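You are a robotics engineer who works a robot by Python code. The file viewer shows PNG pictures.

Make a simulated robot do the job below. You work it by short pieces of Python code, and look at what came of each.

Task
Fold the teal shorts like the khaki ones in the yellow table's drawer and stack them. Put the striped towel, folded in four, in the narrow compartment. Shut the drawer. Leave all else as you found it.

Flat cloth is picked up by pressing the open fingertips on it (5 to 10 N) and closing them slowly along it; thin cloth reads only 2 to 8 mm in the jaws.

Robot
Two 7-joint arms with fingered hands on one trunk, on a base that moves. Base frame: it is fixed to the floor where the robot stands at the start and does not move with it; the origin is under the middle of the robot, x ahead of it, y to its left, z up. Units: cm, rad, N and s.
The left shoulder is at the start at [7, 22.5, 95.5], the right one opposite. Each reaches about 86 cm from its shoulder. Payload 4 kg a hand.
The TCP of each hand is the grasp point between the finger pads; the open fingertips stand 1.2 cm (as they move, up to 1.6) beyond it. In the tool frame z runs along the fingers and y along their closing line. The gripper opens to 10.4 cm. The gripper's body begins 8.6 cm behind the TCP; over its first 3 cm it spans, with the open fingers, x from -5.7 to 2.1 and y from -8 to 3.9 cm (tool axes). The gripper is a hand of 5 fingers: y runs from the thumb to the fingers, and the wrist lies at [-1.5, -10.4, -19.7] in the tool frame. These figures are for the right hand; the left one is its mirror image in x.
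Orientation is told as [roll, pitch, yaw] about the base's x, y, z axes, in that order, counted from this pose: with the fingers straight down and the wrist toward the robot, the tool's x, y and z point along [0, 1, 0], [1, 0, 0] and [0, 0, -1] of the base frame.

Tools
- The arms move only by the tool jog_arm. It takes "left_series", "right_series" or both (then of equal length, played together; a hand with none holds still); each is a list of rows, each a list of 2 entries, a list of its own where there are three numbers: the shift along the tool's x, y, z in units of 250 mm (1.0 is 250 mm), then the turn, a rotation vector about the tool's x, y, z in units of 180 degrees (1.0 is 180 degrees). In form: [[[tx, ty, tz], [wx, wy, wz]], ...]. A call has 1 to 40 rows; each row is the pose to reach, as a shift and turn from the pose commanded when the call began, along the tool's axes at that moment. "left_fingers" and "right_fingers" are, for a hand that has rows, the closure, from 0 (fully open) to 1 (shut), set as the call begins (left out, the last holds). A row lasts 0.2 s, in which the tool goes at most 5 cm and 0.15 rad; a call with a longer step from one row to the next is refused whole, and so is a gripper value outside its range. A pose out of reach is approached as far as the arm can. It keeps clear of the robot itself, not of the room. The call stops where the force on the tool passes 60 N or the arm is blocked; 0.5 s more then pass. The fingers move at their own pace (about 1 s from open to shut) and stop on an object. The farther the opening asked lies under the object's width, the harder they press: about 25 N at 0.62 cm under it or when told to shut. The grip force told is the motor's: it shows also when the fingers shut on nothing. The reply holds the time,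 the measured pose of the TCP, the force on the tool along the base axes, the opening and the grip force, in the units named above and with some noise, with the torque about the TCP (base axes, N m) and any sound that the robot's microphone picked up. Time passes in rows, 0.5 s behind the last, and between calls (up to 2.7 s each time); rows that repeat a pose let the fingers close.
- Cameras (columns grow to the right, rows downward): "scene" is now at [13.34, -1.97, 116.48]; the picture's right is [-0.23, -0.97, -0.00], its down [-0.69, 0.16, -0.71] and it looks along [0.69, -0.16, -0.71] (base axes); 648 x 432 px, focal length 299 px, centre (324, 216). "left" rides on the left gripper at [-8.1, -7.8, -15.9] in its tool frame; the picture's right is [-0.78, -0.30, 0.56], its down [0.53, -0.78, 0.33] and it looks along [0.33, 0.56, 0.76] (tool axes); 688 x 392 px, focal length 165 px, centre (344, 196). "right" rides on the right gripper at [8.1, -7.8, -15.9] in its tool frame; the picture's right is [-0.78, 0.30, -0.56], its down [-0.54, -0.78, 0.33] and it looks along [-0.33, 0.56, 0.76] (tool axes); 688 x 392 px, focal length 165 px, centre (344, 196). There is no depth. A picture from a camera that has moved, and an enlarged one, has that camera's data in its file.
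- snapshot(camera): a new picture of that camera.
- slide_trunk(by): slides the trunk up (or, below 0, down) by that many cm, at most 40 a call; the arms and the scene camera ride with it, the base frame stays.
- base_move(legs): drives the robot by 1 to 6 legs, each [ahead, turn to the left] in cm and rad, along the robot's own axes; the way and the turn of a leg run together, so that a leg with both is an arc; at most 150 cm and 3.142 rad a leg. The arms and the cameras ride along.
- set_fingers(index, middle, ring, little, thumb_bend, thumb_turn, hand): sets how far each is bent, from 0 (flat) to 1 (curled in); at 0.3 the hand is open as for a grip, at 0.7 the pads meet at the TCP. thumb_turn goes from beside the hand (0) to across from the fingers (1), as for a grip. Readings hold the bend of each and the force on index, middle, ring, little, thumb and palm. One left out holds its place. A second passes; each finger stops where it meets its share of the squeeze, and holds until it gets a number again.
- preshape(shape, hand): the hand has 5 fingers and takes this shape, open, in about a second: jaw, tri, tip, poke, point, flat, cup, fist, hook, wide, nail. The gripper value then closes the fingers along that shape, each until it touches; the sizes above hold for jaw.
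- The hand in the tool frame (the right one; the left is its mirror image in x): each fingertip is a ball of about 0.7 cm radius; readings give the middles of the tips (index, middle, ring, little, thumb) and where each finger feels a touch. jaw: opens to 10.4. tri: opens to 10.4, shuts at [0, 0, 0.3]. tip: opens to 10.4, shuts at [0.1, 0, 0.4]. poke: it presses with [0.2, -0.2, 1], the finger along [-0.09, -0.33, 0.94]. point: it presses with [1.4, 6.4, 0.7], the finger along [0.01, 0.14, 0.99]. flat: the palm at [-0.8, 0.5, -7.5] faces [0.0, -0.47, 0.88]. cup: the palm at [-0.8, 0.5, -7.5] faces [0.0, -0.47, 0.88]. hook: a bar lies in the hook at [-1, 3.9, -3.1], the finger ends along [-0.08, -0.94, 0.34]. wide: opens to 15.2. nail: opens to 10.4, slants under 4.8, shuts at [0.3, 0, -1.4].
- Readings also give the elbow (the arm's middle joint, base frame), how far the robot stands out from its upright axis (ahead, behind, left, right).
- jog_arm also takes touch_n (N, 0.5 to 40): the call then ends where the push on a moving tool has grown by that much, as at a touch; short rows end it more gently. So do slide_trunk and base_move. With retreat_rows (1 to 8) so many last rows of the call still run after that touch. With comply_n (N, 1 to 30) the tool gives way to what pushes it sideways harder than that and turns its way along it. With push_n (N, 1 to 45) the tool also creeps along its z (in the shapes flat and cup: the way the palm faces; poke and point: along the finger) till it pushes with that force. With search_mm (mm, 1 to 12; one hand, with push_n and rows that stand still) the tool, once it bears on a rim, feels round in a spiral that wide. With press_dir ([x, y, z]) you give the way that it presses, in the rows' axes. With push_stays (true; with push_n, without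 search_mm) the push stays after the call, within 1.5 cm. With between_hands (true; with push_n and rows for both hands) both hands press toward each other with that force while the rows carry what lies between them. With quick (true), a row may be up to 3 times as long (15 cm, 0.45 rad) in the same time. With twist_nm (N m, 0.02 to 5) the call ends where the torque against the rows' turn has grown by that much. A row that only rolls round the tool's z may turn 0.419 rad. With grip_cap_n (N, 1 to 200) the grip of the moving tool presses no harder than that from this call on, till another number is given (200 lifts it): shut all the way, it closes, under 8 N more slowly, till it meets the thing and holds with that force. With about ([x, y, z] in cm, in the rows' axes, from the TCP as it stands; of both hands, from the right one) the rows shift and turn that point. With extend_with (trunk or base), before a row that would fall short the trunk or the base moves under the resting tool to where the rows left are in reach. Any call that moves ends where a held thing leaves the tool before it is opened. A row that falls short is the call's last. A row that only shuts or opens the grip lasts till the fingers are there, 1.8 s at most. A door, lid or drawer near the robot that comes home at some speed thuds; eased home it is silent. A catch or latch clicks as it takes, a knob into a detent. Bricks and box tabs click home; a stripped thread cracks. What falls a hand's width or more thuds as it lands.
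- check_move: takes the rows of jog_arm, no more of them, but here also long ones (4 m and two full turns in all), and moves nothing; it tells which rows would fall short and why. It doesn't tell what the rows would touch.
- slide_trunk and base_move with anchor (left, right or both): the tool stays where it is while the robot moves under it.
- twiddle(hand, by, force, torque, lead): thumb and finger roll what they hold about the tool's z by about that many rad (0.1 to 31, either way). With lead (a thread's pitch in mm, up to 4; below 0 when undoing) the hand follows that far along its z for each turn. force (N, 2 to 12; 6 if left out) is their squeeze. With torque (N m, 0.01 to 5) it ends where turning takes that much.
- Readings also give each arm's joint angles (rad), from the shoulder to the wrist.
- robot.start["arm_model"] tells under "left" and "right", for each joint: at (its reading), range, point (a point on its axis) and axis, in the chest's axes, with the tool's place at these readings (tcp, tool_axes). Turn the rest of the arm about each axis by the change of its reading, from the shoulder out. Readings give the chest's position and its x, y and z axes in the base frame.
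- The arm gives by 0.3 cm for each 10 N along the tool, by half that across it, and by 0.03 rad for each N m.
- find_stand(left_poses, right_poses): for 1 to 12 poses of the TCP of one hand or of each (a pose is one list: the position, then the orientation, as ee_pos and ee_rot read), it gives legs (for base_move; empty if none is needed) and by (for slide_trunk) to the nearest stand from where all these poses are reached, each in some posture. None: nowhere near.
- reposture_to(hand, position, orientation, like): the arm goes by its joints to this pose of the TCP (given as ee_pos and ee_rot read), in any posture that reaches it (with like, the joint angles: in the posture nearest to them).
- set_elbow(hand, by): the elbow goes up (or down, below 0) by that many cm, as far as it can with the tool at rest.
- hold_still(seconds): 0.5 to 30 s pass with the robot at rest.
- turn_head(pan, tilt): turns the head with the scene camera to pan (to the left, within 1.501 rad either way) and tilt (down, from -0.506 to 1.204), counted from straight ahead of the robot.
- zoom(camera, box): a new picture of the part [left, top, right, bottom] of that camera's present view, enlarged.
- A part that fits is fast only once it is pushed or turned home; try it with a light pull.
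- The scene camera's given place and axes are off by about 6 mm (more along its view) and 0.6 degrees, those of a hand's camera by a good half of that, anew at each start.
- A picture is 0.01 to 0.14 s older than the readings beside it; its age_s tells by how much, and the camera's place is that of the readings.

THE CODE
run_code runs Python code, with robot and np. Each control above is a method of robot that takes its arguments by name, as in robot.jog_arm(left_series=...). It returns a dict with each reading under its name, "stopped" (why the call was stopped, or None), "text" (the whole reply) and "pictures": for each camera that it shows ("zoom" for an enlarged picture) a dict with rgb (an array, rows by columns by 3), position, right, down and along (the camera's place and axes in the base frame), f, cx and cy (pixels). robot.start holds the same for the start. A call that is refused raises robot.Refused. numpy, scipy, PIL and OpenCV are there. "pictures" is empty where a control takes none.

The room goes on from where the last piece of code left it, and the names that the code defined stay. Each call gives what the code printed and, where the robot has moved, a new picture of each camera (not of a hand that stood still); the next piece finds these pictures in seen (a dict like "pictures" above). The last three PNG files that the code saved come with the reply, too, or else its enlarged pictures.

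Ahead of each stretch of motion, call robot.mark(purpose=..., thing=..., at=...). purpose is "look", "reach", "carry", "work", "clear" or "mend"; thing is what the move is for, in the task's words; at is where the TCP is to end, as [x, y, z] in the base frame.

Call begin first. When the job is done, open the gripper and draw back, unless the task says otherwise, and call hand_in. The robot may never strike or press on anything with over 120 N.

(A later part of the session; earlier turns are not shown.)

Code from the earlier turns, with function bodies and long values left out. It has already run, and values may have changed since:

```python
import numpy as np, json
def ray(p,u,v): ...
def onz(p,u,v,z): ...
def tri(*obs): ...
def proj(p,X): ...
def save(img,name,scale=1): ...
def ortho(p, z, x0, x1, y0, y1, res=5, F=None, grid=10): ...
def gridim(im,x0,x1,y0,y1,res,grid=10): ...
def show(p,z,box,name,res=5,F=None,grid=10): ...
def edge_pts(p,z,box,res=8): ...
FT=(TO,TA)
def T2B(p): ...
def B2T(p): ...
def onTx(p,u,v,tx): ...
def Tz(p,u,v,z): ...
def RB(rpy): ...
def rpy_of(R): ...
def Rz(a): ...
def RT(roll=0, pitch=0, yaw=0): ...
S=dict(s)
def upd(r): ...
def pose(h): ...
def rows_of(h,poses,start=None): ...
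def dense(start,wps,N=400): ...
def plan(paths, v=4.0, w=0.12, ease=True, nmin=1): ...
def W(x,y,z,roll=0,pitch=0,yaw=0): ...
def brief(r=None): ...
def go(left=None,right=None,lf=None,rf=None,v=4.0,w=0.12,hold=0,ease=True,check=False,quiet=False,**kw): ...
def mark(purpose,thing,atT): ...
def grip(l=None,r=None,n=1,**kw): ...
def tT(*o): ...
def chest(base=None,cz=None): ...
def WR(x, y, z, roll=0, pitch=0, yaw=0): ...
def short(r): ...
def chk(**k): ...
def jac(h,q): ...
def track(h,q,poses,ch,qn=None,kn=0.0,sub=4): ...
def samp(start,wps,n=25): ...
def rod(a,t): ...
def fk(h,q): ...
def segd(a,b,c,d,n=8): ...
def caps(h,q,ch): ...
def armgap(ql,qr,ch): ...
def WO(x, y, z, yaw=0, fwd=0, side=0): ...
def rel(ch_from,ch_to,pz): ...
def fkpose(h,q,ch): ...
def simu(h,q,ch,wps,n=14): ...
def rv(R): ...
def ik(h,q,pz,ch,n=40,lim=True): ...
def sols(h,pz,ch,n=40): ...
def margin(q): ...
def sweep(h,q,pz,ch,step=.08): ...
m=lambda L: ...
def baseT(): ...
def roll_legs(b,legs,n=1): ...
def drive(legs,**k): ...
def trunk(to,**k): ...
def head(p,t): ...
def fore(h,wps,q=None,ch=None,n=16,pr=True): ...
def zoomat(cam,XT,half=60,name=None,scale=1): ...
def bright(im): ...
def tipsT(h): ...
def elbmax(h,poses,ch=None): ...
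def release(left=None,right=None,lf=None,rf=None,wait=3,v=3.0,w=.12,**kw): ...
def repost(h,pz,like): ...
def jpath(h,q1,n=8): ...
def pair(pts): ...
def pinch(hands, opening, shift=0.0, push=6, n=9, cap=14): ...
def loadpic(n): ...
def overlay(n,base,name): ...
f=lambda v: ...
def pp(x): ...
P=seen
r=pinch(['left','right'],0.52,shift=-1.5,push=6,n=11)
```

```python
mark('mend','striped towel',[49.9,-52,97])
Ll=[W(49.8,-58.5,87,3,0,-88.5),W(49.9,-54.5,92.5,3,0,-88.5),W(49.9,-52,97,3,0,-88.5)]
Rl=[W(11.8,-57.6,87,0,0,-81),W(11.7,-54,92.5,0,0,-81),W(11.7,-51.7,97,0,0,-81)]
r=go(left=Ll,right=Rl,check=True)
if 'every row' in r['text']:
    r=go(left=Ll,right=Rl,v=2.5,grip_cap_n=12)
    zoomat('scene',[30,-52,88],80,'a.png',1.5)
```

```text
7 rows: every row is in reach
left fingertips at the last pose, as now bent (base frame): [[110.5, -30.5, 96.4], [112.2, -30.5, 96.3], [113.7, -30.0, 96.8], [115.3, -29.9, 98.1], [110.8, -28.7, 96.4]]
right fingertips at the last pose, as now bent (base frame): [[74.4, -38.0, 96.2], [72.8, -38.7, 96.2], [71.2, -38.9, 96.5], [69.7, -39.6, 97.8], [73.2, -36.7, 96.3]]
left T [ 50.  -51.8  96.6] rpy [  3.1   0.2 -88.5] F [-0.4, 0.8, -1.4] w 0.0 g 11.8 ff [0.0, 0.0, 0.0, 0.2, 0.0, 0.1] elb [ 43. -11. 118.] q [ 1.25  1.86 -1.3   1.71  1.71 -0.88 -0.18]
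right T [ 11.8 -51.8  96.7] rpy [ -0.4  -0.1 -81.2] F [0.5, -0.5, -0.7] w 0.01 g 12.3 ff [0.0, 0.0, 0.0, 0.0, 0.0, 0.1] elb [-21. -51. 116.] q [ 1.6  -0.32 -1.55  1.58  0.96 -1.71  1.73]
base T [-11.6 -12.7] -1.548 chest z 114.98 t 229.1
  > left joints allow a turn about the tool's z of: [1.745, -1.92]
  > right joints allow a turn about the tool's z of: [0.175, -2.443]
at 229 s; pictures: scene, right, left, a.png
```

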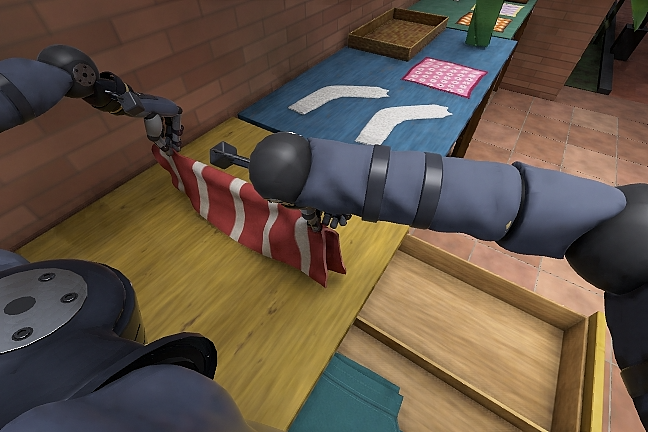

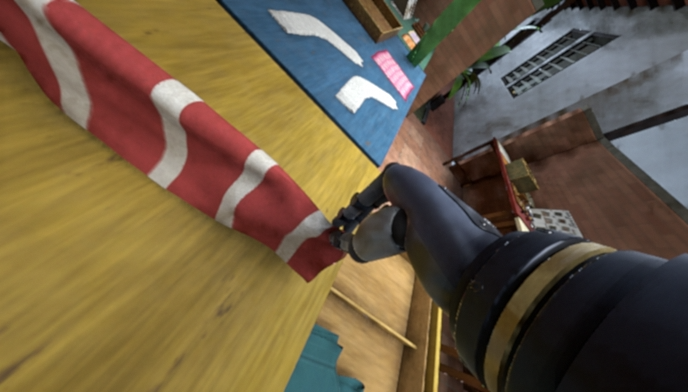

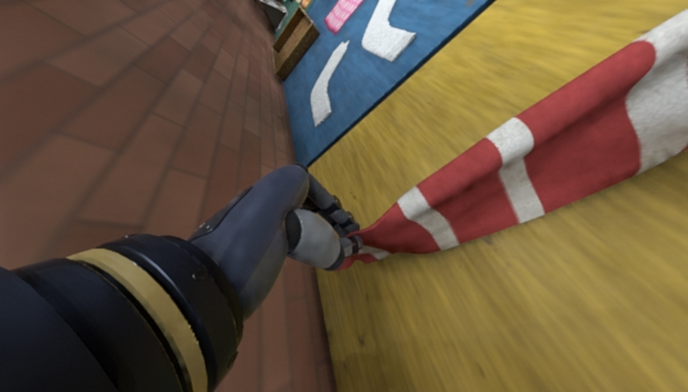

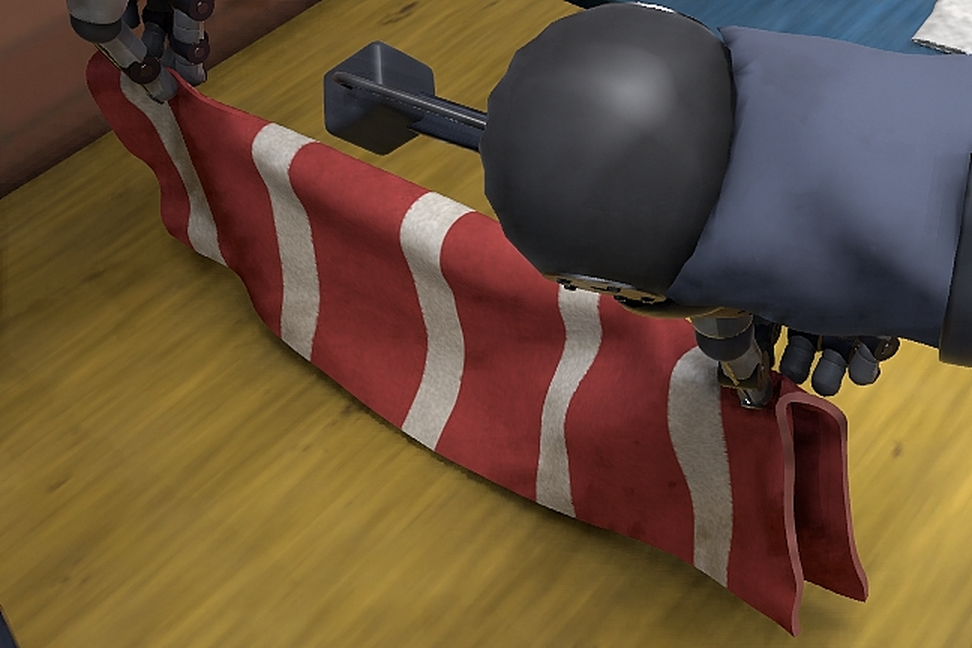

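```python
mark('carry','striped towel',[50,-66.5,82.3])
Ll=[W(50,-55.3,94.3,3,2,-88.5),W(50,-60,90,3,5,-88.5),W(50,-64.3,85.3,3,8,-88.5),W(50,-66.5,82.4,3,10,-88.5)]
Rl=[W(11.6,-55.2,94.3,0,2,-81),W(11.6,-59.9,90,0,5,-81),W(11.6,-64.2,85.3,0,8,-82),W(11.6,-66.4,82.4,0,10,-82)]
fore('left',Ll);fore('right',Rl)
r=go(left=Ll,right=Rl,check=True)
if 'every row' in r['text']:
    r=go(left=Ll,right=Rl,v=2.0)
    zoomat('scene',[30,-58,81],70,'a.png',1.5)
    p=robot.snapshot(camera='scene')['pictures']['scene']
    show(p,81.0,(-5,65,-80,-40),'b.png',res=14,F=FT,grid=5)
```

```text
left err 0.0 marg 0.75 q end [ 1.16  1.22 -1.35  1.04  1.59 -0.89 -0.24] elb zmin 110.1 ymax -12.4
    [[44, -15, 117], [44, -18, 115], [44, -22, 114], [43, -26, 112], [42, -29, 111], [42, -30, 110]]
right err 0.0 marg 0.05 q end [ 1.36 -0.35 -1.67  0.89  0.98 -1.26  1.25] elb zmin 108.3 ymax -49.4
    [[-22, -51, 115], [-22, -51, 113], [-22, -51, 112], [-22, -51, 110], [-20, -50, 109], [-20, -49, 108]]
7 rows: every row is in reach
left fingertips at the last pose, as now bent (base frame): [[113.5, -44.9, 82.4], [115.0, -44.7, 82.2], [116.6, -44.5, 82.7], [118.2, -44.6, 83.9], [113.7, -43.4, 82.5]]
right fingertips at the last pose, as now bent (base frame): [[77.0, -52.4, 81.8], [75.5, -53.0, 81.8], [73.9, -53.3, 82.2], [72.5, -54.1, 83.4], [75.9, -51.0, 82.2]]
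left T [ 49.9 -66.8  82.4] rpy [  3.1   9.9 -88.8] F [0.0, 0.6, 0.2] w 0.0 g 11.6 ff [0.1, 0.0, 0.0, 0.0, 0.0, 0.1] elb [ 42. -30. 110.] q [ 1.14  1.22 -1.31  1.05  1.57 -0.9  -0.24]
right T [ 11.6 -66.5  82.2] rpy [  0.5  10.1 -81.8] F [-0.2, -0.6, 0.3] w 0.01 g 12.5 ff [0.0, 0.0, 0.0, 0.0, 0.1, 0.0] elb [-20. -49. 108.] q [ 1.32 -0.35 -1.6   0.9   0.91 -1.28  1.23]
base T [-11.6 -12.7] -1.548 chest z 114.95 t 232.6
  > left joints allow a turn about the tool's z of: [0.524, -2.094]
  > right joints allow a turn about the tool's z of: [0.0, -1.396]
at 234 s; pictures: scene, right, left, a.png, b.png
```

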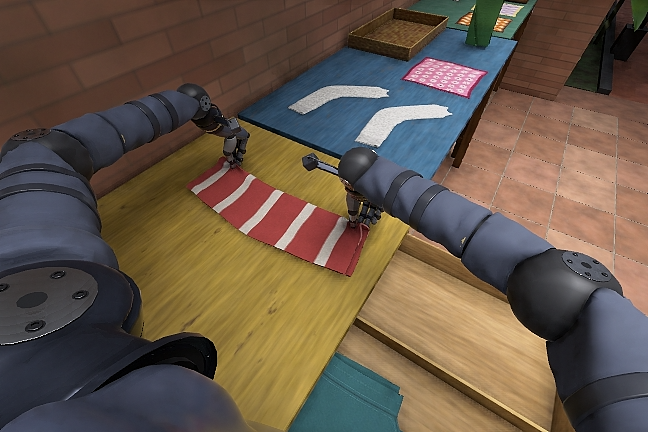

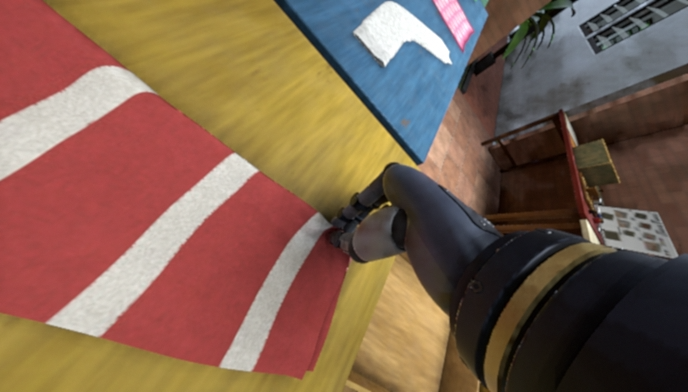

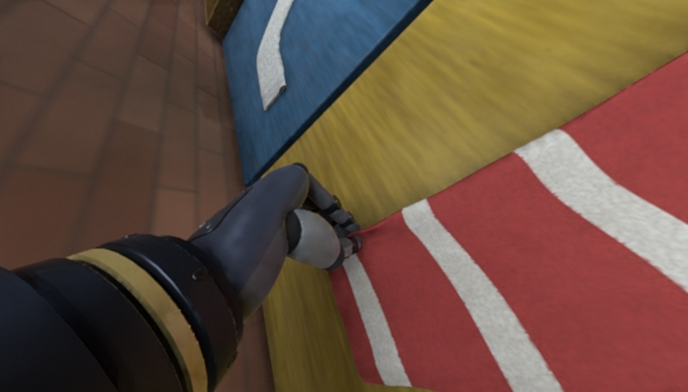

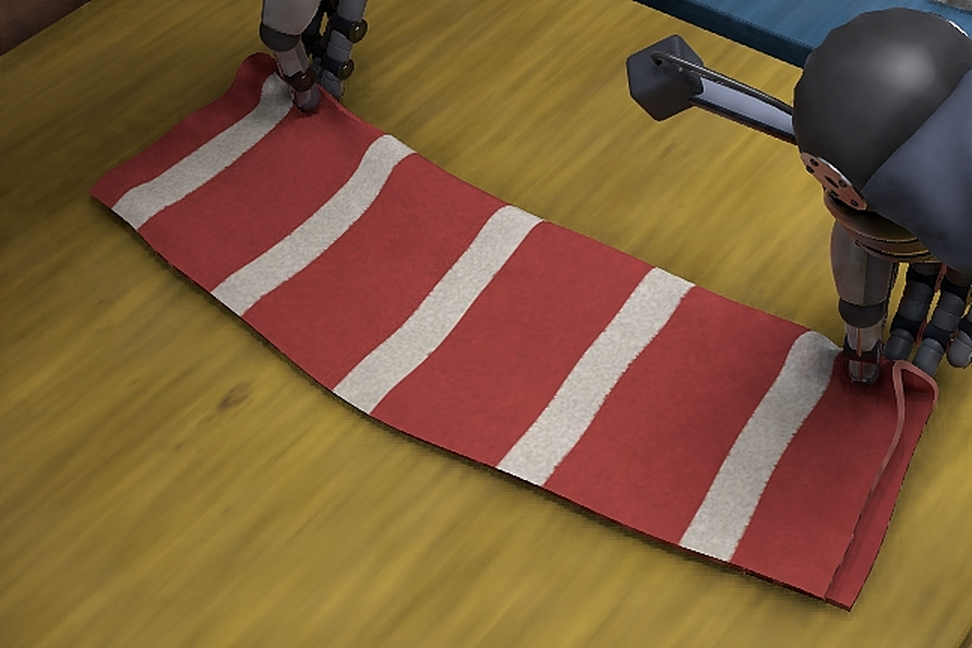

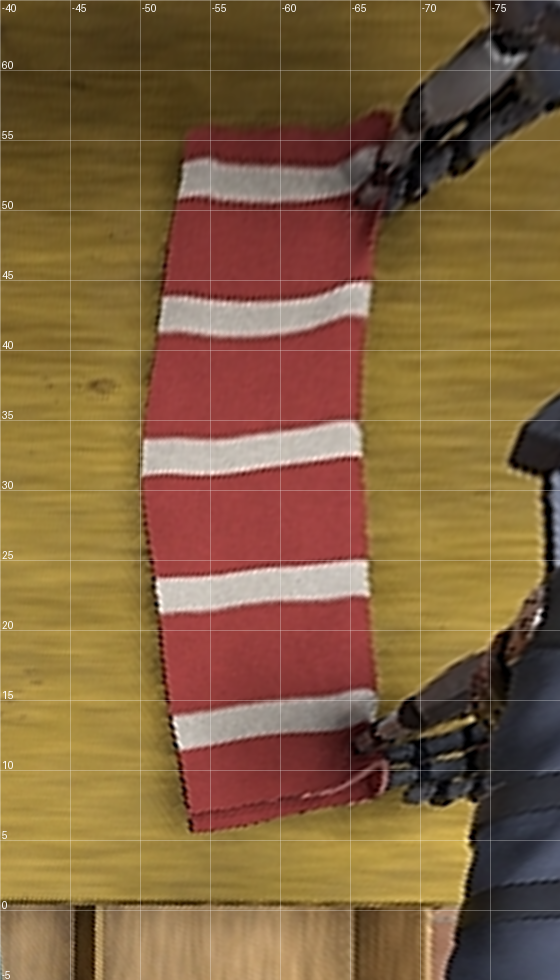

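```python
mark('work','striped towel',[50.8,-66.4,82.2])
r=go(left=[W(50.8,-66.4,82.2,3,10,-88.5)],right=[W(10.7,-66.2,82.1,0,10,-82)],v=0.4,ease=False,quiet=True)
brief(r)
# plan the left hand's way to the middle and the right hand's way out
Lm=[W(50.8,-68,86.5,3,8,-90),W(42,-63,91,0,2,-130),W(31.5,-58.5,88,0,0,-178)]
Rb=[W(10.7,-67.8,86.5,0,8,-82),W(-12,-62,94,2,-8,-58),W(-42,-52,92,4,-24,-22),W(-54,-46,84,4,-40,-8)]
XL=fore('left',Lm);XR=fore('right',Rb)
go(left=Lm,right=Rb,check=True,v=4.6,w=.14)
p=robot.snapshot(camera='scene')['pictures']['scene']
show(p,81.0,(-5,65,-80,-40),'b.png',res=14,F=FT,grid=5)
```

```text
left T [ 50.8 -66.3  82.4] rpy [  2.8   9.9 -88.3] F [-0.8, 0.0, 0.5] w 0.0 g 11.8 ff [0.0, 0.1, 0.0, 0.1, 0.0, 0.0] elb [ 42. -30. 110.] q [ 1.14  1.22 -1.3   1.01  1.6  -0.9  -0.27]
right T [ 10.9 -66.1  82.2] rpy [ -0.1   9.7 -82.1] F [0.9, 0.7, 0.2] w 0.01 g 12.1 ff [0.1, 0.0, 0.1, 0.1, 0.1, 0.0] elb [-21. -50. 107.] q [ 1.32 -0.32 -1.61  0.95  0.89 -1.3   1.26]
base T [-11.6 -12.7] -1.548 chest z 114.95 t 235.0
  > left joints allow a turn about the tool's z of: [0.524, -2.094]
  > right joints allow a turn about the tool's z of: [0.0, -1.396]
left err 0.0 marg 0.57 q end [ 1.1   1.27 -1.18  1.4   2.1  -1.44 -1.53] elb zmin 110.4 ymax -26.1
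    [[42, -31, 111], [43, -28, 112], [43, -26, 112], [43, -27, 112], [43, -28, 111], [42, -29, 110]]
right err 6.5 marg 0.04 q end [ 1.79  1.81 -2.27  1.56  2.82 -1.54 -2.01] elb zmin 109.4 ymax -15.3
    [[-31, -53, 111], [-51, -48, 112], [-64, -33, 113], [-67, -21, 115], [-67, -18, 113], [-66, -15, 112]]
19 rows: right hand would fall short: row 18, 19 (row 18: joint 3, 5 at its end (1 is at the shoulder); short by 2.2 cm and 0.052 rad; another posture of the arm reaches the last pose; with extend_with the robot looks for a place from which the rows are in reach)
left fingertips at the last pose, as now bent (base frame): [[94.4, -40.2, 87.8], [94.7, -41.7, 87.6], [94.9, -43.2, 88.0], [95.1, -44.9, 89.2], [96.0, -40.3, 87.7]]
right fingertips at the last pose, as now bent (base frame): [[8.4, -44.8, 84.2], [8.6, -46.3, 84.2], [8.3, -48.0, 84.1], [7.7, -49.7, 85.1], [7.1, -45.3, 83.2]]
at 235 s; pictures: scene, right, left, b.png
```

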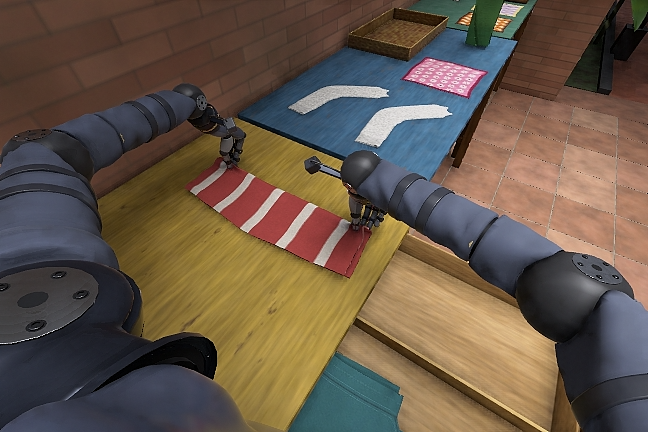

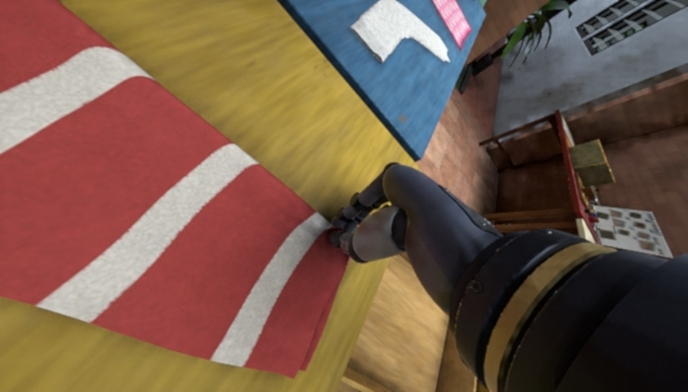

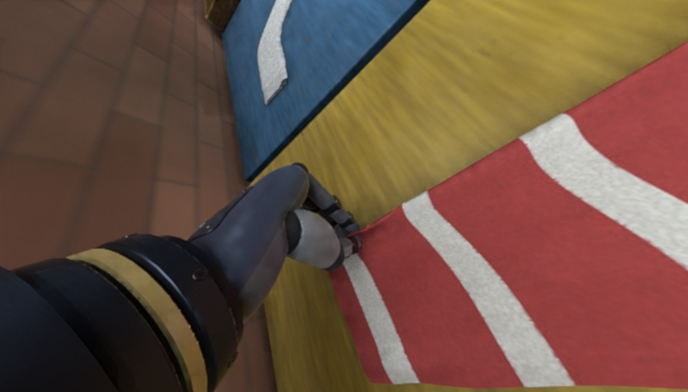

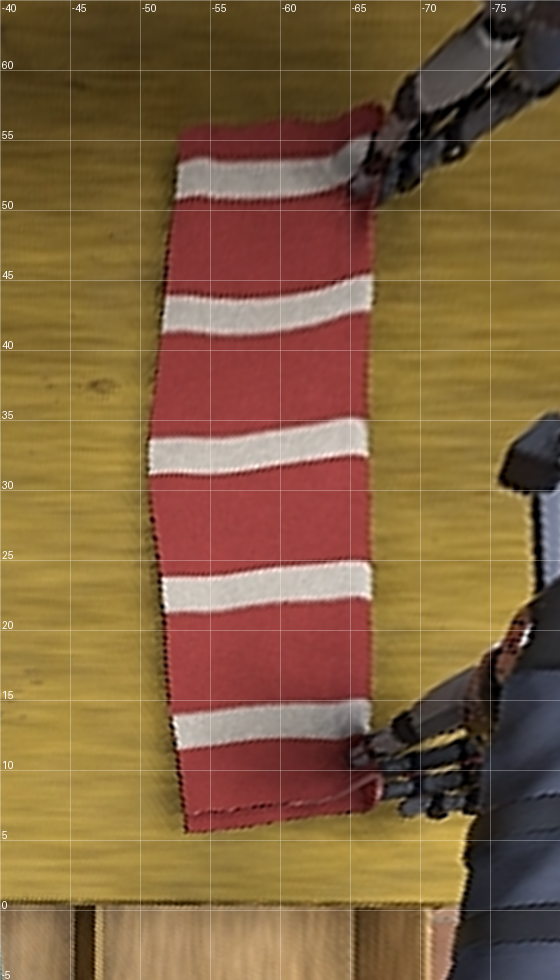

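```python
import itertools
res=[]
for pit,yaw,roll in [(-45,-20,0),(-45,-35,0),(-35,-30,0),(-55,-25,0),(-60,-40,0),(-40,-45,-15),(-30,-45,-25),(-50,-10,0)]:
    for zmid in (88,93):
        Rb=[W(10.7,-67.8,86.5,0,8,-82),W(-12,-63,zmid,0,-8,-66),W(-40,-54,zmid-2,roll/2,pit*.6,(yaw-50)/2),W(-53,-46,82,roll,pit,yaw)]
        X=fore('right',Rb,pr=False,n=24)
        Pp=[W(-51,-43.3,72,roll,pit,yaw),W(-3.5,-43.3,71,roll,pit,yaw)]
        X2=fore('right',Pp,q=X[-1][0],pr=False,n=24)
        print(pit,yaw,roll,zmid,'out err',round(max(x[3] for x in X),1),'marg',round(min(margin(x[0]) for x in X[8:]),2),X[-1][0].round(2),'| push err',round(max(x[3] for x in X2),1),'marg',round(min(margin(x[0]) for x in X2),2),X2[-1][0].round(2),X2[-1][1].round(0))
```

```text
-45 -20 0 88 out err 4.9 marg 0.02 [ 2.12  2.01 -2.54  1.57  2.8  -1.41 -2.01] | push err 30.6 marg 0.01 [ 1.72  1.92 -2.54  2.5   2.8  -0.48 -2.12] [-66. -11. 112.]
-45 -20 0 93 out err 4.6 marg 0.01 [ 2.09  1.98 -2.56  1.56  2.85 -1.39 -2.05] | push err 30.4 marg 0.01 [ 1.7   1.91 -2.56  2.49  2.85 -0.48 -2.19] [-66. -12. 112.]
-45 -35 0 88 out err 10.6 marg 0.2 [ 0.31  1.66 -1.42  1.57  0.53  1.25  0.45] | push err 0.0 marg 0.55 [-0.09  0.52 -1.07  1.88  1.43  0.17 -1.24] [-49. -19.  85.]
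-45 -35 0 93 out err 2.0 marg 0.0 [ 2.1   2.11 -2.56  1.63  2.86 -1.17 -2.04] | push err 49.4 marg 0.0 [ 2.1   2.11 -2.56  1.67  2.83 -1.21 -2.03] [-63.  -8. 105.]
-35 -30 0 88 out err 0.0 marg 0.01 [ 1.99  1.94 -2.54  1.63  2.85 -1.09 -2.05] | push err 29.6 marg 0.01 [ 1.65  1.86 -2.54  2.49  2.85 -0.24 -2.16] [-66. -13. 113.]
-35 -30 0 93 out err 0.0 marg 0.02 [ 1.99  1.94 -2.55  1.63  2.85 -1.09 -2.05] | push err 29.6 marg 0.02 [ 1.65  1.86 -2.55  2.49  2.85 -0.24 -2.15] [-66. -13. 113.]
-55 -25 0 88 out err 0.0 marg 0.22 [ 1.17  1.48 -2.32  1.32  0.5   1.58  0.47] | push err 0.0 marg 0.18 [ 0.68  0.55 -2.01  1.72  1.36  0.82 -0.7 ] [-49. -38.  92.]
-55 -25 0 93 out err 8.9 marg 0.07 [ 2.26  2.18 -2.49  1.69  2.79 -1.35 -1.84] | push err 48.7 marg 0.07 [ 2.13  2.18 -2.49  1.72  2.77 -1.39 -1.94] [-62.  -7. 104.]
-60 -40 0 88 out err 32.3 marg 0.15 [ 1.27  1.42 -1.95  2.35 -1.51 -0.56  2.63] | push err 31.2 marg 0.05 [ 0.52  0.49 -1.96  1.67 -1.69 -1.07  2.24] [-47. -35.  89.]
-60 -40 0 93 out err 0.0 marg 0.12 [ 1.11  1.51 -2.38  1.44  0.77  1.56  0.28] | push err 0.0 marg 0.11 [ 0.63  0.44 -2.11  1.67  1.55  1.19 -0.91] [-46. -38.  90.]
-40 -45 -15 88 out err 0.0 marg 0.06 [ 2.    2.32 -2.51  1.9  -0.31  0.71  0.92] | push err 36.7 marg 0.0 [ 1.65  2.1  -2.51  2.51  0.84  0.2  -0.22] [-63.  -6. 112.]
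-40 -45 -15 93 out err 0.0 marg 0.08 [ 0.59  1.79 -1.8   1.9   0.95  0.99 -0.09] | push err 0.0 marg 0.44 [ 0.35  0.43 -1.76  1.89  2.    1.15 -1.7 ] [-45. -31.  86.]
-30 -45 -25 88 out err 0.0 marg 0.11 [ 1.84  2.3  -2.46  2.08 -0.26  0.4   0.73] | push err 0.1 marg 0.0 [ 0.62  0.23 -2.04  1.91  2.36  1.57 -1.82] [-39. -38.  88.]
-30 -45 -25 93 out err 0.0 marg 0.06 [ 1.53  2.1  -2.38  2.08  0.56  0.44  0.01] | push err 0.0 marg 0.0 [ 0.61  0.23 -2.04  1.91  2.36  1.57 -1.82] [-39. -38.  88.]
-50 -10 0 88 out err 23.9 marg 0.03 [ 1.44  1.37 -2.54  1.22  0.32  1.66  0.55] | push err 0.0 marg 0.01 [ 0.86  0.56 -2.08  1.7   1.12  0.63 -0.37] [-49. -42.  95.]
-50 -10 0 93 out err 9.9 marg 0.03 [ 2.07  2.01 -2.44  1.59  2.82 -1.61 -1.98] | push err 32.3 marg 0.05 [ 1.65  1.89 -2.44  2.45  2.82 -0.7  -2.13] [-66. -12. 113.]
at 235 s; pictures: none, as the robot has not moved
```

```python
Rb=[W(10.7,-67.8,86.5,0,8,-82),W(-4,-65,93,0,0,-76),W(-24,-60,95,0,-14,-62)]
X=fore('right',Rb,n=18)
ch=chest()
pre=W(-53,-44,80,0,-48,-28)
for q in sols('right',pre,ch,n=60):
    if q[5]<0: continue
    Pp=[W(-50,-43.3,71.5,0,-48,-28),W(-3.5,-43.3,71,0,-48,-28)]
    X2=fore('right',Pp,q=q,pr=False,n=24)
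    print(q.round(2),'push err',round(max(x[3] for x in X2),1),'marg',round(min(margin(x[0]) for x in X2),2),'min j6',round(min(x[0][5] for x in X2),2),X2[-1][0].round(2),X2[0][1].round(0),X2[-1][1].round(0))
Lc=[W(31,-58.5,81.5,0,0,-178),W(30,-59,107,0,0,-178),W(-10,-62,107,0,0,-178),W(-34,-62.7,96,0,0,-178),W(-33,-62.7,92,0,0,-178),W(-10,-62.7,70,0,0,-178)]
XL2=fore('left',Lc,q=XL[-1][0],n=40)
```

```text
right err 0.0 marg 0.09 q end [ 1.44  1.09 -1.56  2.38  0.7  -1.    1.07] elb zmin 108.4 ymax -37.8
    [[-24, -52, 111], [-33, -53, 112], [-41, -52, 112], [-49, -49, 112], [-57, -44, 113], [-62, -38, 113]]
[-0.45  0.62  0.67  1.42 -0.92  1.68  1.44] push err 0.0 marg 0.19 min j6 0.97 [-0.54 -0.21 -0.14  1.82 -1.76  0.97  1.31] [-54. -11.  90.] [-27.  -5.  86.]
[-0.1   1.56 -1.03  1.42  0.42  1.41  0.46] push err 0.0 marg 0.61 min j6 0.16 [-0.04  0.54 -1.05  1.82  0.29  0.16 -0.06] [-67. -22. 110.] [-49. -20.  86.]
[ 0.21  1.57 -1.34  1.42  0.43  1.41  0.46] push err 0.0 marg 0.6 min j6 0.19 [ 0.02  0.57 -1.14  1.82  0.69  0.19 -0.42] [-67. -22. 111.] [-50. -22.  86.]
[-0.29  0.47  0.84  1.42 -1.13  1.86  1.55] push err 0.0 marg 0.02 min j6 1.14 [-0.55 -0.38 -0.    1.82 -1.86  1.14  1.27] [-50. -14.  87.] [-22.  -6.  88.]
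[ 0.47  1.57 -1.61  1.42  0.43  1.41  0.46] push err 0.0 marg 0.58 min j6 0.27 [ 0.14  0.61 -1.29  1.82  1.06  0.27 -0.72] [-67. -23. 111.] [-51. -25.  87.]
[-0.95  1.31  0.14  1.42  0.06  1.34  0.73] push err 0.0 marg 0.42 min j6 0.17 [-0.15  0.48 -0.91  1.82 -0.51  0.17  0.66] [-66. -16. 106.] [-48. -17.  85.]
[ 1.42  1.56 -2.57  1.42  0.44  1.41  0.45] push err 0.0 marg 0.0 min j6 0.81 [ 0.75  0.55 -2.07  1.82  1.66  0.81 -0.94] [-66. -26. 112.] [-49. -40.  93.]
[ 0.76  1.57 -1.89  1.42  0.43  1.41  0.45] push err 0.0 marg 0.55 min j6 0.45 [ 0.36  0.63 -1.57  1.82  1.37  0.45 -0.91] [-67. -24. 111.] [-51. -30.  89.]
[-0.37  1.56 -0.76  1.42  0.42  1.4   0.46] push err 0.0 marg 0.62 min j6 0.15 [-0.08  0.52 -1.    1.82 -0.    0.15  0.2 ] [-67. -21. 110.] [-49. -19.  86.]
[-0.95  1.54 -0.14  1.42  0.38  1.39  0.49] push err 0.0 marg 0.41 min j6 0.17 [-0.15  0.48 -0.9   1.82 -0.53  0.17  0.69] [-65. -16. 106.] [-48. -17.  85.]
[-0.68  0.88  0.44  1.42 -0.55  1.45  1.19] push err 0.0 marg 0.53 min j6 0.45 [-0.37  0.25 -0.56  1.82 -1.37  0.45  1.31] [-60. -10.  97.] [-41. -10.  84.]
left err 0.0 marg 0.2 q end [ 1.04  0.42 -1.54  1.35  1.61 -0.78 -0.84] elb zmin 99.3 ymax -28.7
    [[42, -30, 113], [39, -36, 114], [21, -50, 116], [6, -51, 110], [21, -47, 100], [24, -45, 99]]
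at 235 s; pictures: none, as the robot has not moved
```

```python
q1=np.array([0.76,1.57,-1.89,1.42,0.43,1.41,0.45])
for k in (5,9,13,17):
    q0=X[k][0];print('from',q0.round(2))
    for u in np.linspace(0,1,7):
        c=caps('right',q0+u*(q1-q0),ch);print('  tcp',c[3][1].round(0),'wrist',c[1][1].round(0),'elb',c[0][1].round(0))
```

```text
from [ 1.46 -0.03 -1.55  1.42  0.89 -1.42  1.32]
  tcp [  4. -67.  91.] wrist [  1. -58. 111.] elb [-30. -53. 111.]
  tcp [ -2. -74.  85.] wrist [-11. -64. 103.] elb [-39. -52. 108.]
  tcp [-12. -77.  79.] wrist [-24. -66.  95.] elb [-47. -49. 105.]
  tcp [-23. -75.  75.] wrist [-37. -64.  88.] elb [-55. -43. 104.]
  tcp [-35. -68.  73.] wrist [-51. -57.  84.] elb [-61. -36. 105.]
  tcp [-45. -57.  74.] wrist [-63. -47.  83.] elb [-65. -29. 108.]
  tcp [-53. -44.  80.] wrist [-73. -35.  86.] elb [-67. -22. 113.]
from [ 1.48  0.32 -1.55  1.86  0.84 -1.42  1.34]
  tcp [ -6. -65.  93.] wrist [-10. -54. 113.] elb [-41. -52. 112.]
  tcp [-10. -69.  87.] wrist [-19. -60. 106.] elb [-48. -50. 109.]
  tcp [-16. -71.  82.] wrist [-29. -62.  98.] elb [-54. -45. 106.]
  tcp [-25. -70.  78.] wrist [-40. -60.  91.] elb [-59. -40. 106.]
  tcp [-35. -65.  76.] wrist [-52. -54.  86.] elb [-63. -34. 106.]
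  tcp [-45. -56.  76.] wrist [-63. -46.  84.] elb [-66. -28. 109.]
  tcp [-53. -44.  80.] wrist [-73. -35.  86.] elb [-67. -22. 113.]
from [ 1.48  0.67 -1.55  2.18  0.76 -1.28  1.26]
  tcp [-15. -62.  95.] wrist [-21. -51. 113.] elb [-52. -48. 112.]
  tcp [-17. -66.  89.] wrist [-27. -55. 106.] elb [-56. -44. 110.]
  tcp [-22. -67.  85.] wrist [-35. -57.  99.] elb [-59. -40. 108.]
  tcp [-29. -66.  81.] wrist [-44. -56.  93.] elb [-62. -35. 108.]
  tcp [-37. -62.  78.] wrist [-54. -51.  87.] elb [-65. -31. 108.]
  tcp [-45. -54.  77.] wrist [-64. -44.  85.] elb [-66. -26. 110.]
  tcp [-53. -44.  80.] wrist [-73. -35.  86.] elb [-67. -22. 113.]
from [ 1.44  1.09 -1.56  2.38  0.7  -1.    1.07]
  tcp [-24. -60.  95.] wrist [-32. -48. 112.] elb [-62. -38. 113.]
  tcp [-25. -63.  91.] wrist [-37. -51. 106.] elb [-63. -35. 111.]
  tcp [-29. -64.  87.] wrist [-43. -52. 100.] elb [-64. -32. 110.]
  tcp [-34. -63.  83.] wrist [-50. -51.  94.] elb [-65. -30. 110.]
  tcp [-40. -59.  80.] wrist [-57. -48.  89.] elb [-66. -27. 111.]
  tcp [-47. -52.  79.] wrist [-65. -42.  86.] elb [-67. -24. 112.]
  tcp [-53. -44.  80.] wrist [-73. -35.  86.] elb [-67. -22. 113.]
at 235 s; pictures: none, as the robot has not moved
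```

```python
Rb=[W(10.7,-67.8,86.5,0,8,-82),W(2,-66,94,0,2,-78),W(-14,-62,98,0,-8,-68)]
X=fore('right',Rb,n=18)
for pz in [W(-54,-48,92,0,-40,-30),W(-55,-50,90,0,-44,-30)]:
    q1,ok=ik('right',[0.76,1.57,-1.89,1.42,0.43,1.41,0.45],pz,ch);print(ok,q1.round(2))
    q0=X[-1][0]
    for u in np.linspace(0,1,7):
        c=caps('right',q0+u*(q1-q0),ch);print('  tcp',c[3][1].round(0),'wrist',c[1][1].round(0),'elb',c[0][1].round(0))
    X2=fore('right',[W(-53,-44,80,0,-48,-28),W(-50,-43.3,71.5,0,-48,-28),W(-3.5,-43.3,71,0,-48,-28)],q=q1,n=30)
go(left=Lm,right=Rb,check=True,v=4,w=.14)
```

```text
right err 0.0 marg 0.08 q end [ 1.52  0.64 -1.48  2.18  0.84 -1.36  1.24] elb zmin 108.1 ymax -48.4
    [[-23, -51, 110], [-29, -53, 112], [-35, -53, 113], [-41, -53, 114], [-47, -51, 114], [-51, -48, 114]]
True [ 0.96  1.86 -1.63  1.69  0.14  1.16  0.95]
  tcp [-14. -62.  98.] wrist [-20. -50. 116.] elb [-51. -48. 114.]
  tcp [-17. -67.  97.] wrist [-27. -55. 112.] elb [-57. -44. 112.]
  tcp [-23. -71.  95.] wrist [-36. -57. 108.] elb [-61. -39. 111.]
  tcp [-31. -71.  94.] wrist [-45. -56. 103.] elb [-64. -33. 111.]
  tcp [-40. -67.  92.] wrist [-55. -53. 100.] elb [-66. -27. 113.]
  tcp [-47. -59.  91.] wrist [-64. -47.  99.] elb [-67. -20. 115.]
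  tcp [-54. -48.  92.] wrist [-73. -39. 100.] elb [-66. -15. 119.]
right err 0.0 marg 0.48 q end [ 0.45  0.63 -1.69  1.82  1.46  0.53 -0.93] elb zmin 89.8 ymax -15.7
    [[-67, -23, 112], [-65, -27, 107], [-65, -28, 106], [-62, -31, 101], [-51, -33, 90], [-51, -33, 90]]
True [ 0.96  1.74 -1.68  1.55  0.22  1.25  0.87]
  tcp [-14. -62.  98.] wrist [-20. -50. 116.] elb [-51. -48. 114.]
  tcp [-17. -68.  96.] wrist [-27. -55. 112.] elb [-56. -45. 112.]
  tcp [-22. -71.  94.] wrist [-35. -58. 107.] elb [-60. -40. 110.]
  tcp [-30. -72.  92.] wrist [-45. -58. 102.] elb [-63. -34. 110.]
  tcp [-39. -68.  90.] wrist [-55. -55.  98.] elb [-66. -29. 111.]
  tcp [-48. -61.  89.] wrist [-65. -49.  96.] elb [-67. -23. 114.]
  tcp [-55. -50.  90.] wrist [-74. -41.  97.] elb [-67. -18. 117.]
right err 0.0 marg 0.53 q end [ 0.42  0.63 -1.64  1.82  1.43  0.5  -0.92] elb zmin 89.4 ymax -18.2
    [[-67, -23, 112], [-65, -27, 107], [-65, -27, 106], [-62, -30, 100], [-51, -32, 89], [-51, -32, 89]]
14 rows: every row is in reach
left fingertips at the last pose, as now bent (base frame): [[94.4, -40.2, 87.8], [94.7, -41.7, 87.6], [94.9, -43.2, 88.0], [95.1, -44.9, 89.2], [96.0, -40.3, 87.7]]
right fingertips at the last pose, as now bent (base frame): [[51.0, -53.1, 97.7], [49.7, -54.0, 97.8], [48.1, -54.6, 98.0], [46.8, -55.4, 99.3], [49.7, -52.0, 97.6]]
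at 236 s; pictures: scene
```

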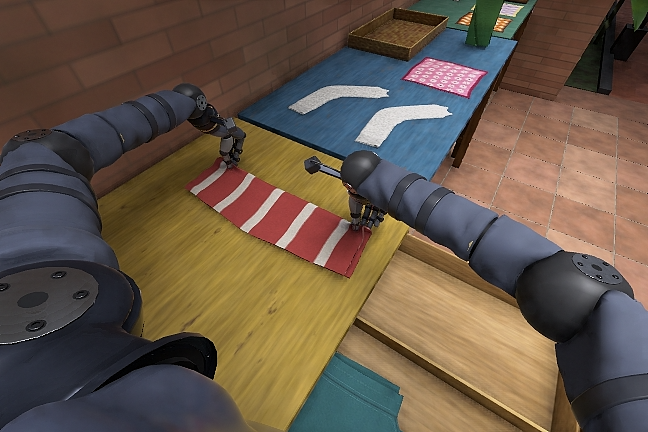

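```python
mark('clear','striped towel',[31.5,-58.5,88])
r=release(left=Lm,right=Rb,lf=0.42,rf=0.6,grip_cap_n=200,v=4,w=.14)
pz=W(-55,-50,90,0,-44,-30)
mark('clear','striped towel',[-55,-50,90])
r=repost('right',pz,q1)
p=robot.snapshot(camera='scene')['pictures']['scene']
pl=robot.snapshot(camera='left')['pictures']['left']
show(p,80.9,(-5,65,-80,-40),'a.png',res=14,F=FT,grid=5)
show(pl,80.9,(-5,65,-80,-40),'b.png',res=14,F=FT,grid=5)
print(tipsT('left'))
```

```text
left T [ 31.4 -58.5  88.1] rpy [-1.000e-01  1.000e-01 -1.783e+02] F [-0.8, -0.2, 0.3] w 5.94 g 0.0 ff [0.0, 0.0, 0.0, 0.1, 0.0, 0.0] elb [ 42. -29. 111.] q [ 1.15  1.28 -1.25  1.41  2.12 -1.42 -1.54]
right T [-14.  -62.1  98.2] rpy [ -0.2  -7.7 -68.1] F [-0.1, -0.6, 0.2] w 4.22 g 0.1 ff [0.1, 0.0, 0.1, 0.0, 0.1, 0.0] elb [-51. -48. 114.] q [ 1.54  0.64 -1.49  2.18  0.85 -1.36  1.24]
base T [-11.6 -12.7] -1.548 chest z 114.9 t 241.0
  > left joints allow a turn about the tool's z of: [1.745, -4.014]
  > right joints allow a turn about the tool's z of: [1.92, -4.014]
left T [ 31.5 -58.5  88.1] rpy [-1.000e-01  1.000e-01 -1.782e+02] F [0.5, 0.1, -0.3] w 5.94 g 0.2 ff [0.0, 0.0, 0.0, 0.1, 0.0, 0.0] elb [ 42. -29. 111.] q [ 1.14  1.28 -1.24  1.4   2.11 -1.42 -1.54]
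right T [-55.1 -49.9  90. ] rpy [ -0.2 -44.1 -29.9] F [0.5, 1.3, -0.2] w 4.22 g 0.1 ff [0.0, 0.1, 0.1, 0.0, 0.0, 0.0] elb [-67. -18. 117.] q [ 0.9   1.74 -1.64  1.55  0.24  1.25  0.85]
base T [-11.6 -12.7] -1.548 chest z 115.01 t 244.9
[[ 27.77 -57.96  87.71]
 [ 27.8  -59.7   87.7 ]
 [ 27.77 -61.32  88.07]
 [ 27.8  -62.82  89.27]
 [ 35.37 -58.4   87.75]]
at 245 s; pictures: scene, right, left, a.png, b.png
```

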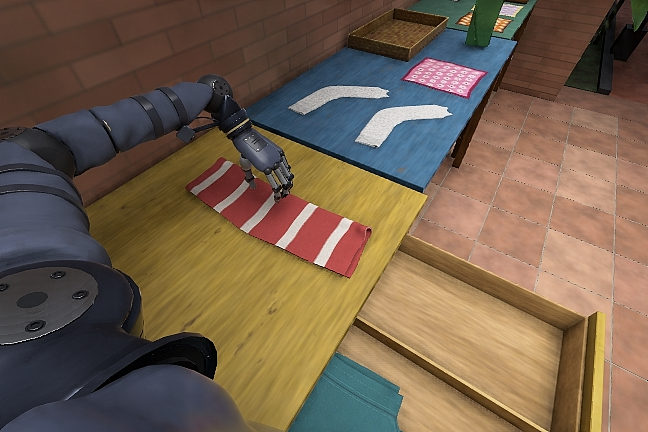

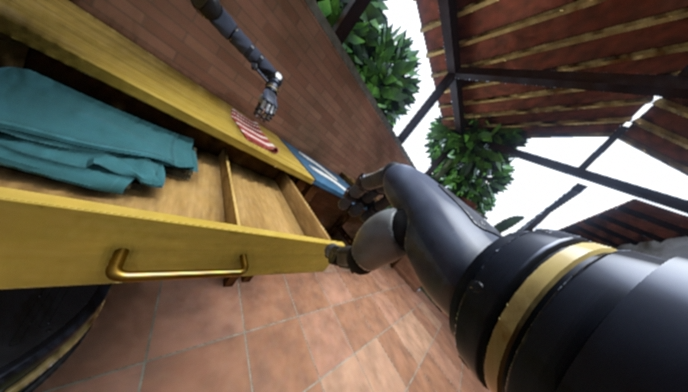

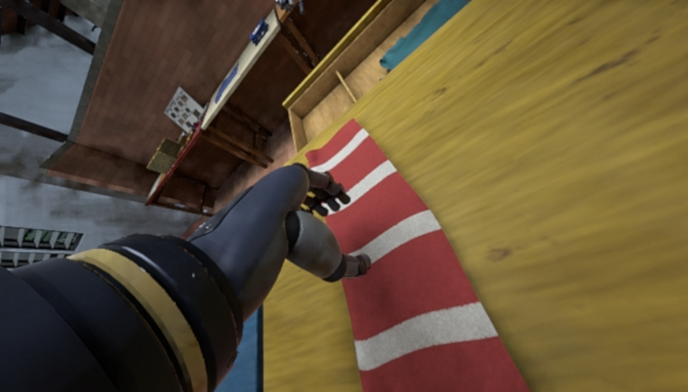

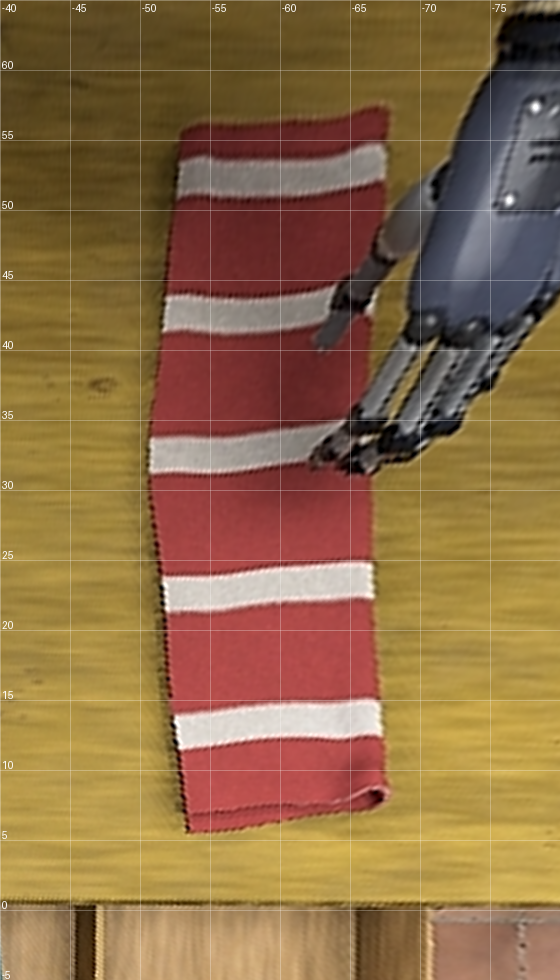

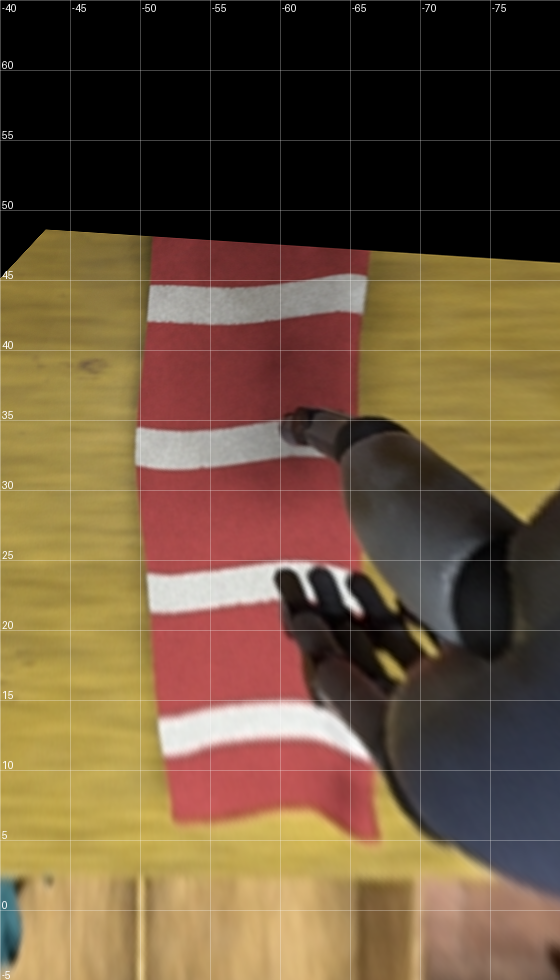

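```python
mark('reach','striped towel',[31.1,-58.2,81.6])
r=go(left=[W(31.1,-58.2,81.8,0,0,-179)],v=2.5,quiet=True)
r=pinch(['left'],0.42,shift=0,push=7.5,n=13)
z2=zoomat('left',[31,-58.3,81.5],55,'a.png',1.4)
z=zoomat('scene',[31,-58.3,81.5],45,'b.png',1.4)
```

```text
left T [ 30.9 -58.1  81.8] rpy [   0.3   -0.2 -179.2] F [-1.7, -0.6, 7.9] w 0.37 g 2.6 ff [0.0, 0.1, 0.0, 0.1, 0.0, 0.0] elb [ 42. -29. 109.] q [ 1.02  1.23 -1.25  1.36  2.11 -1.32 -1.65]
right T [-55.1 -49.9  90. ] rpy [ -0.2 -44.2 -29.9] F [0.3, -0.6, -0.3] w 4.22 g 0.1 ff [0.0, 0.1, 0.1, 0.0, 0.1, 0.0] elb [-67. -18. 117.] q [ 0.9   1.74 -1.64  1.55  0.24  1.25  0.86]
base T [-11.6 -12.7] -1.548 chest z 115.06 t 250.6
  > left joints allow a turn about the tool's z of: [1.745, -1.047]
left [[30.28, -57.57, 81.25], [30.33, -59.22, 81.35], [30.92, -60.85, 81.62], [30.79, -62.48, 82.99], [33.02, -58.06, 81.38]]
at 251 s; pictures: scene, left, a.png, b.png
```

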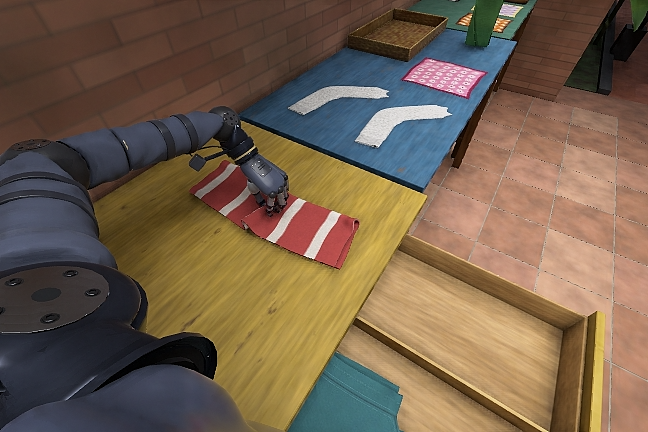

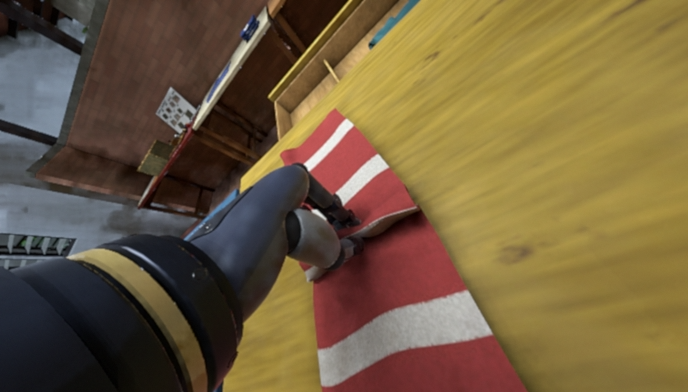

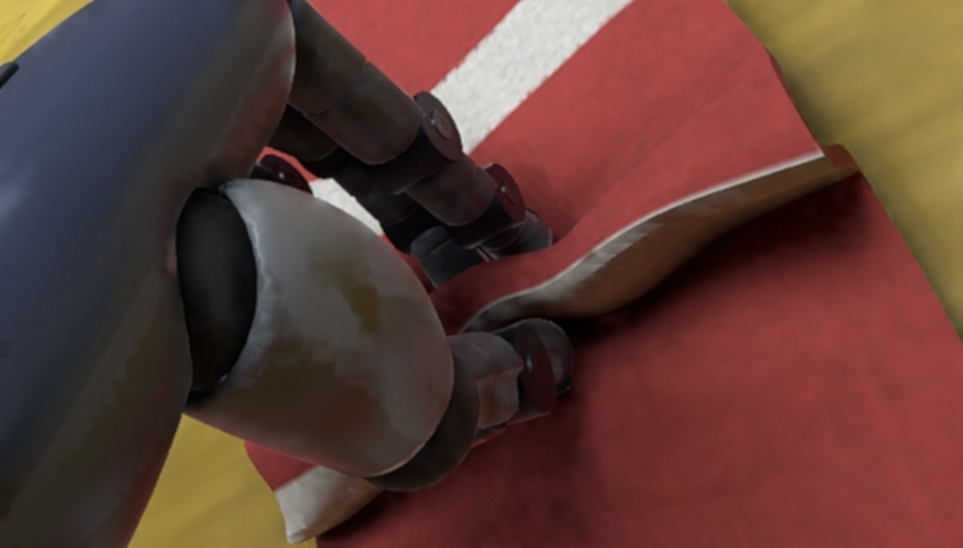

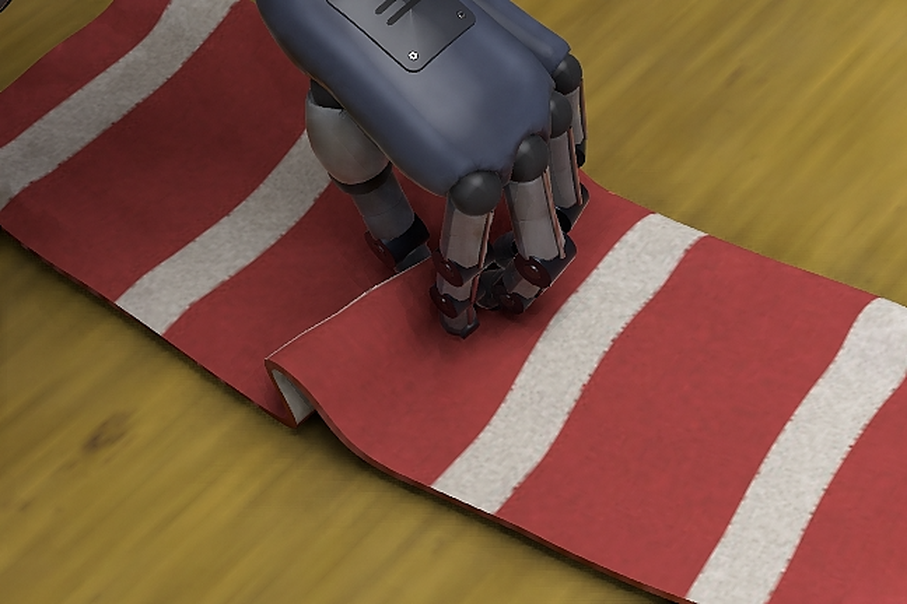

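```python
z=zoomat('scene',[31,-51.5,81.5],16,'b.png',1.4)
z2=zoomat('left',[31.5,-51,81.5],33,'a.png',1.4)
r=upd(robot.snapshot(camera='scene'));print(S['left_gripper_width'],S['left_grasp_force'])
```

```text
0.37 2.6
at 251 s; pictures: b.png, a.png
```

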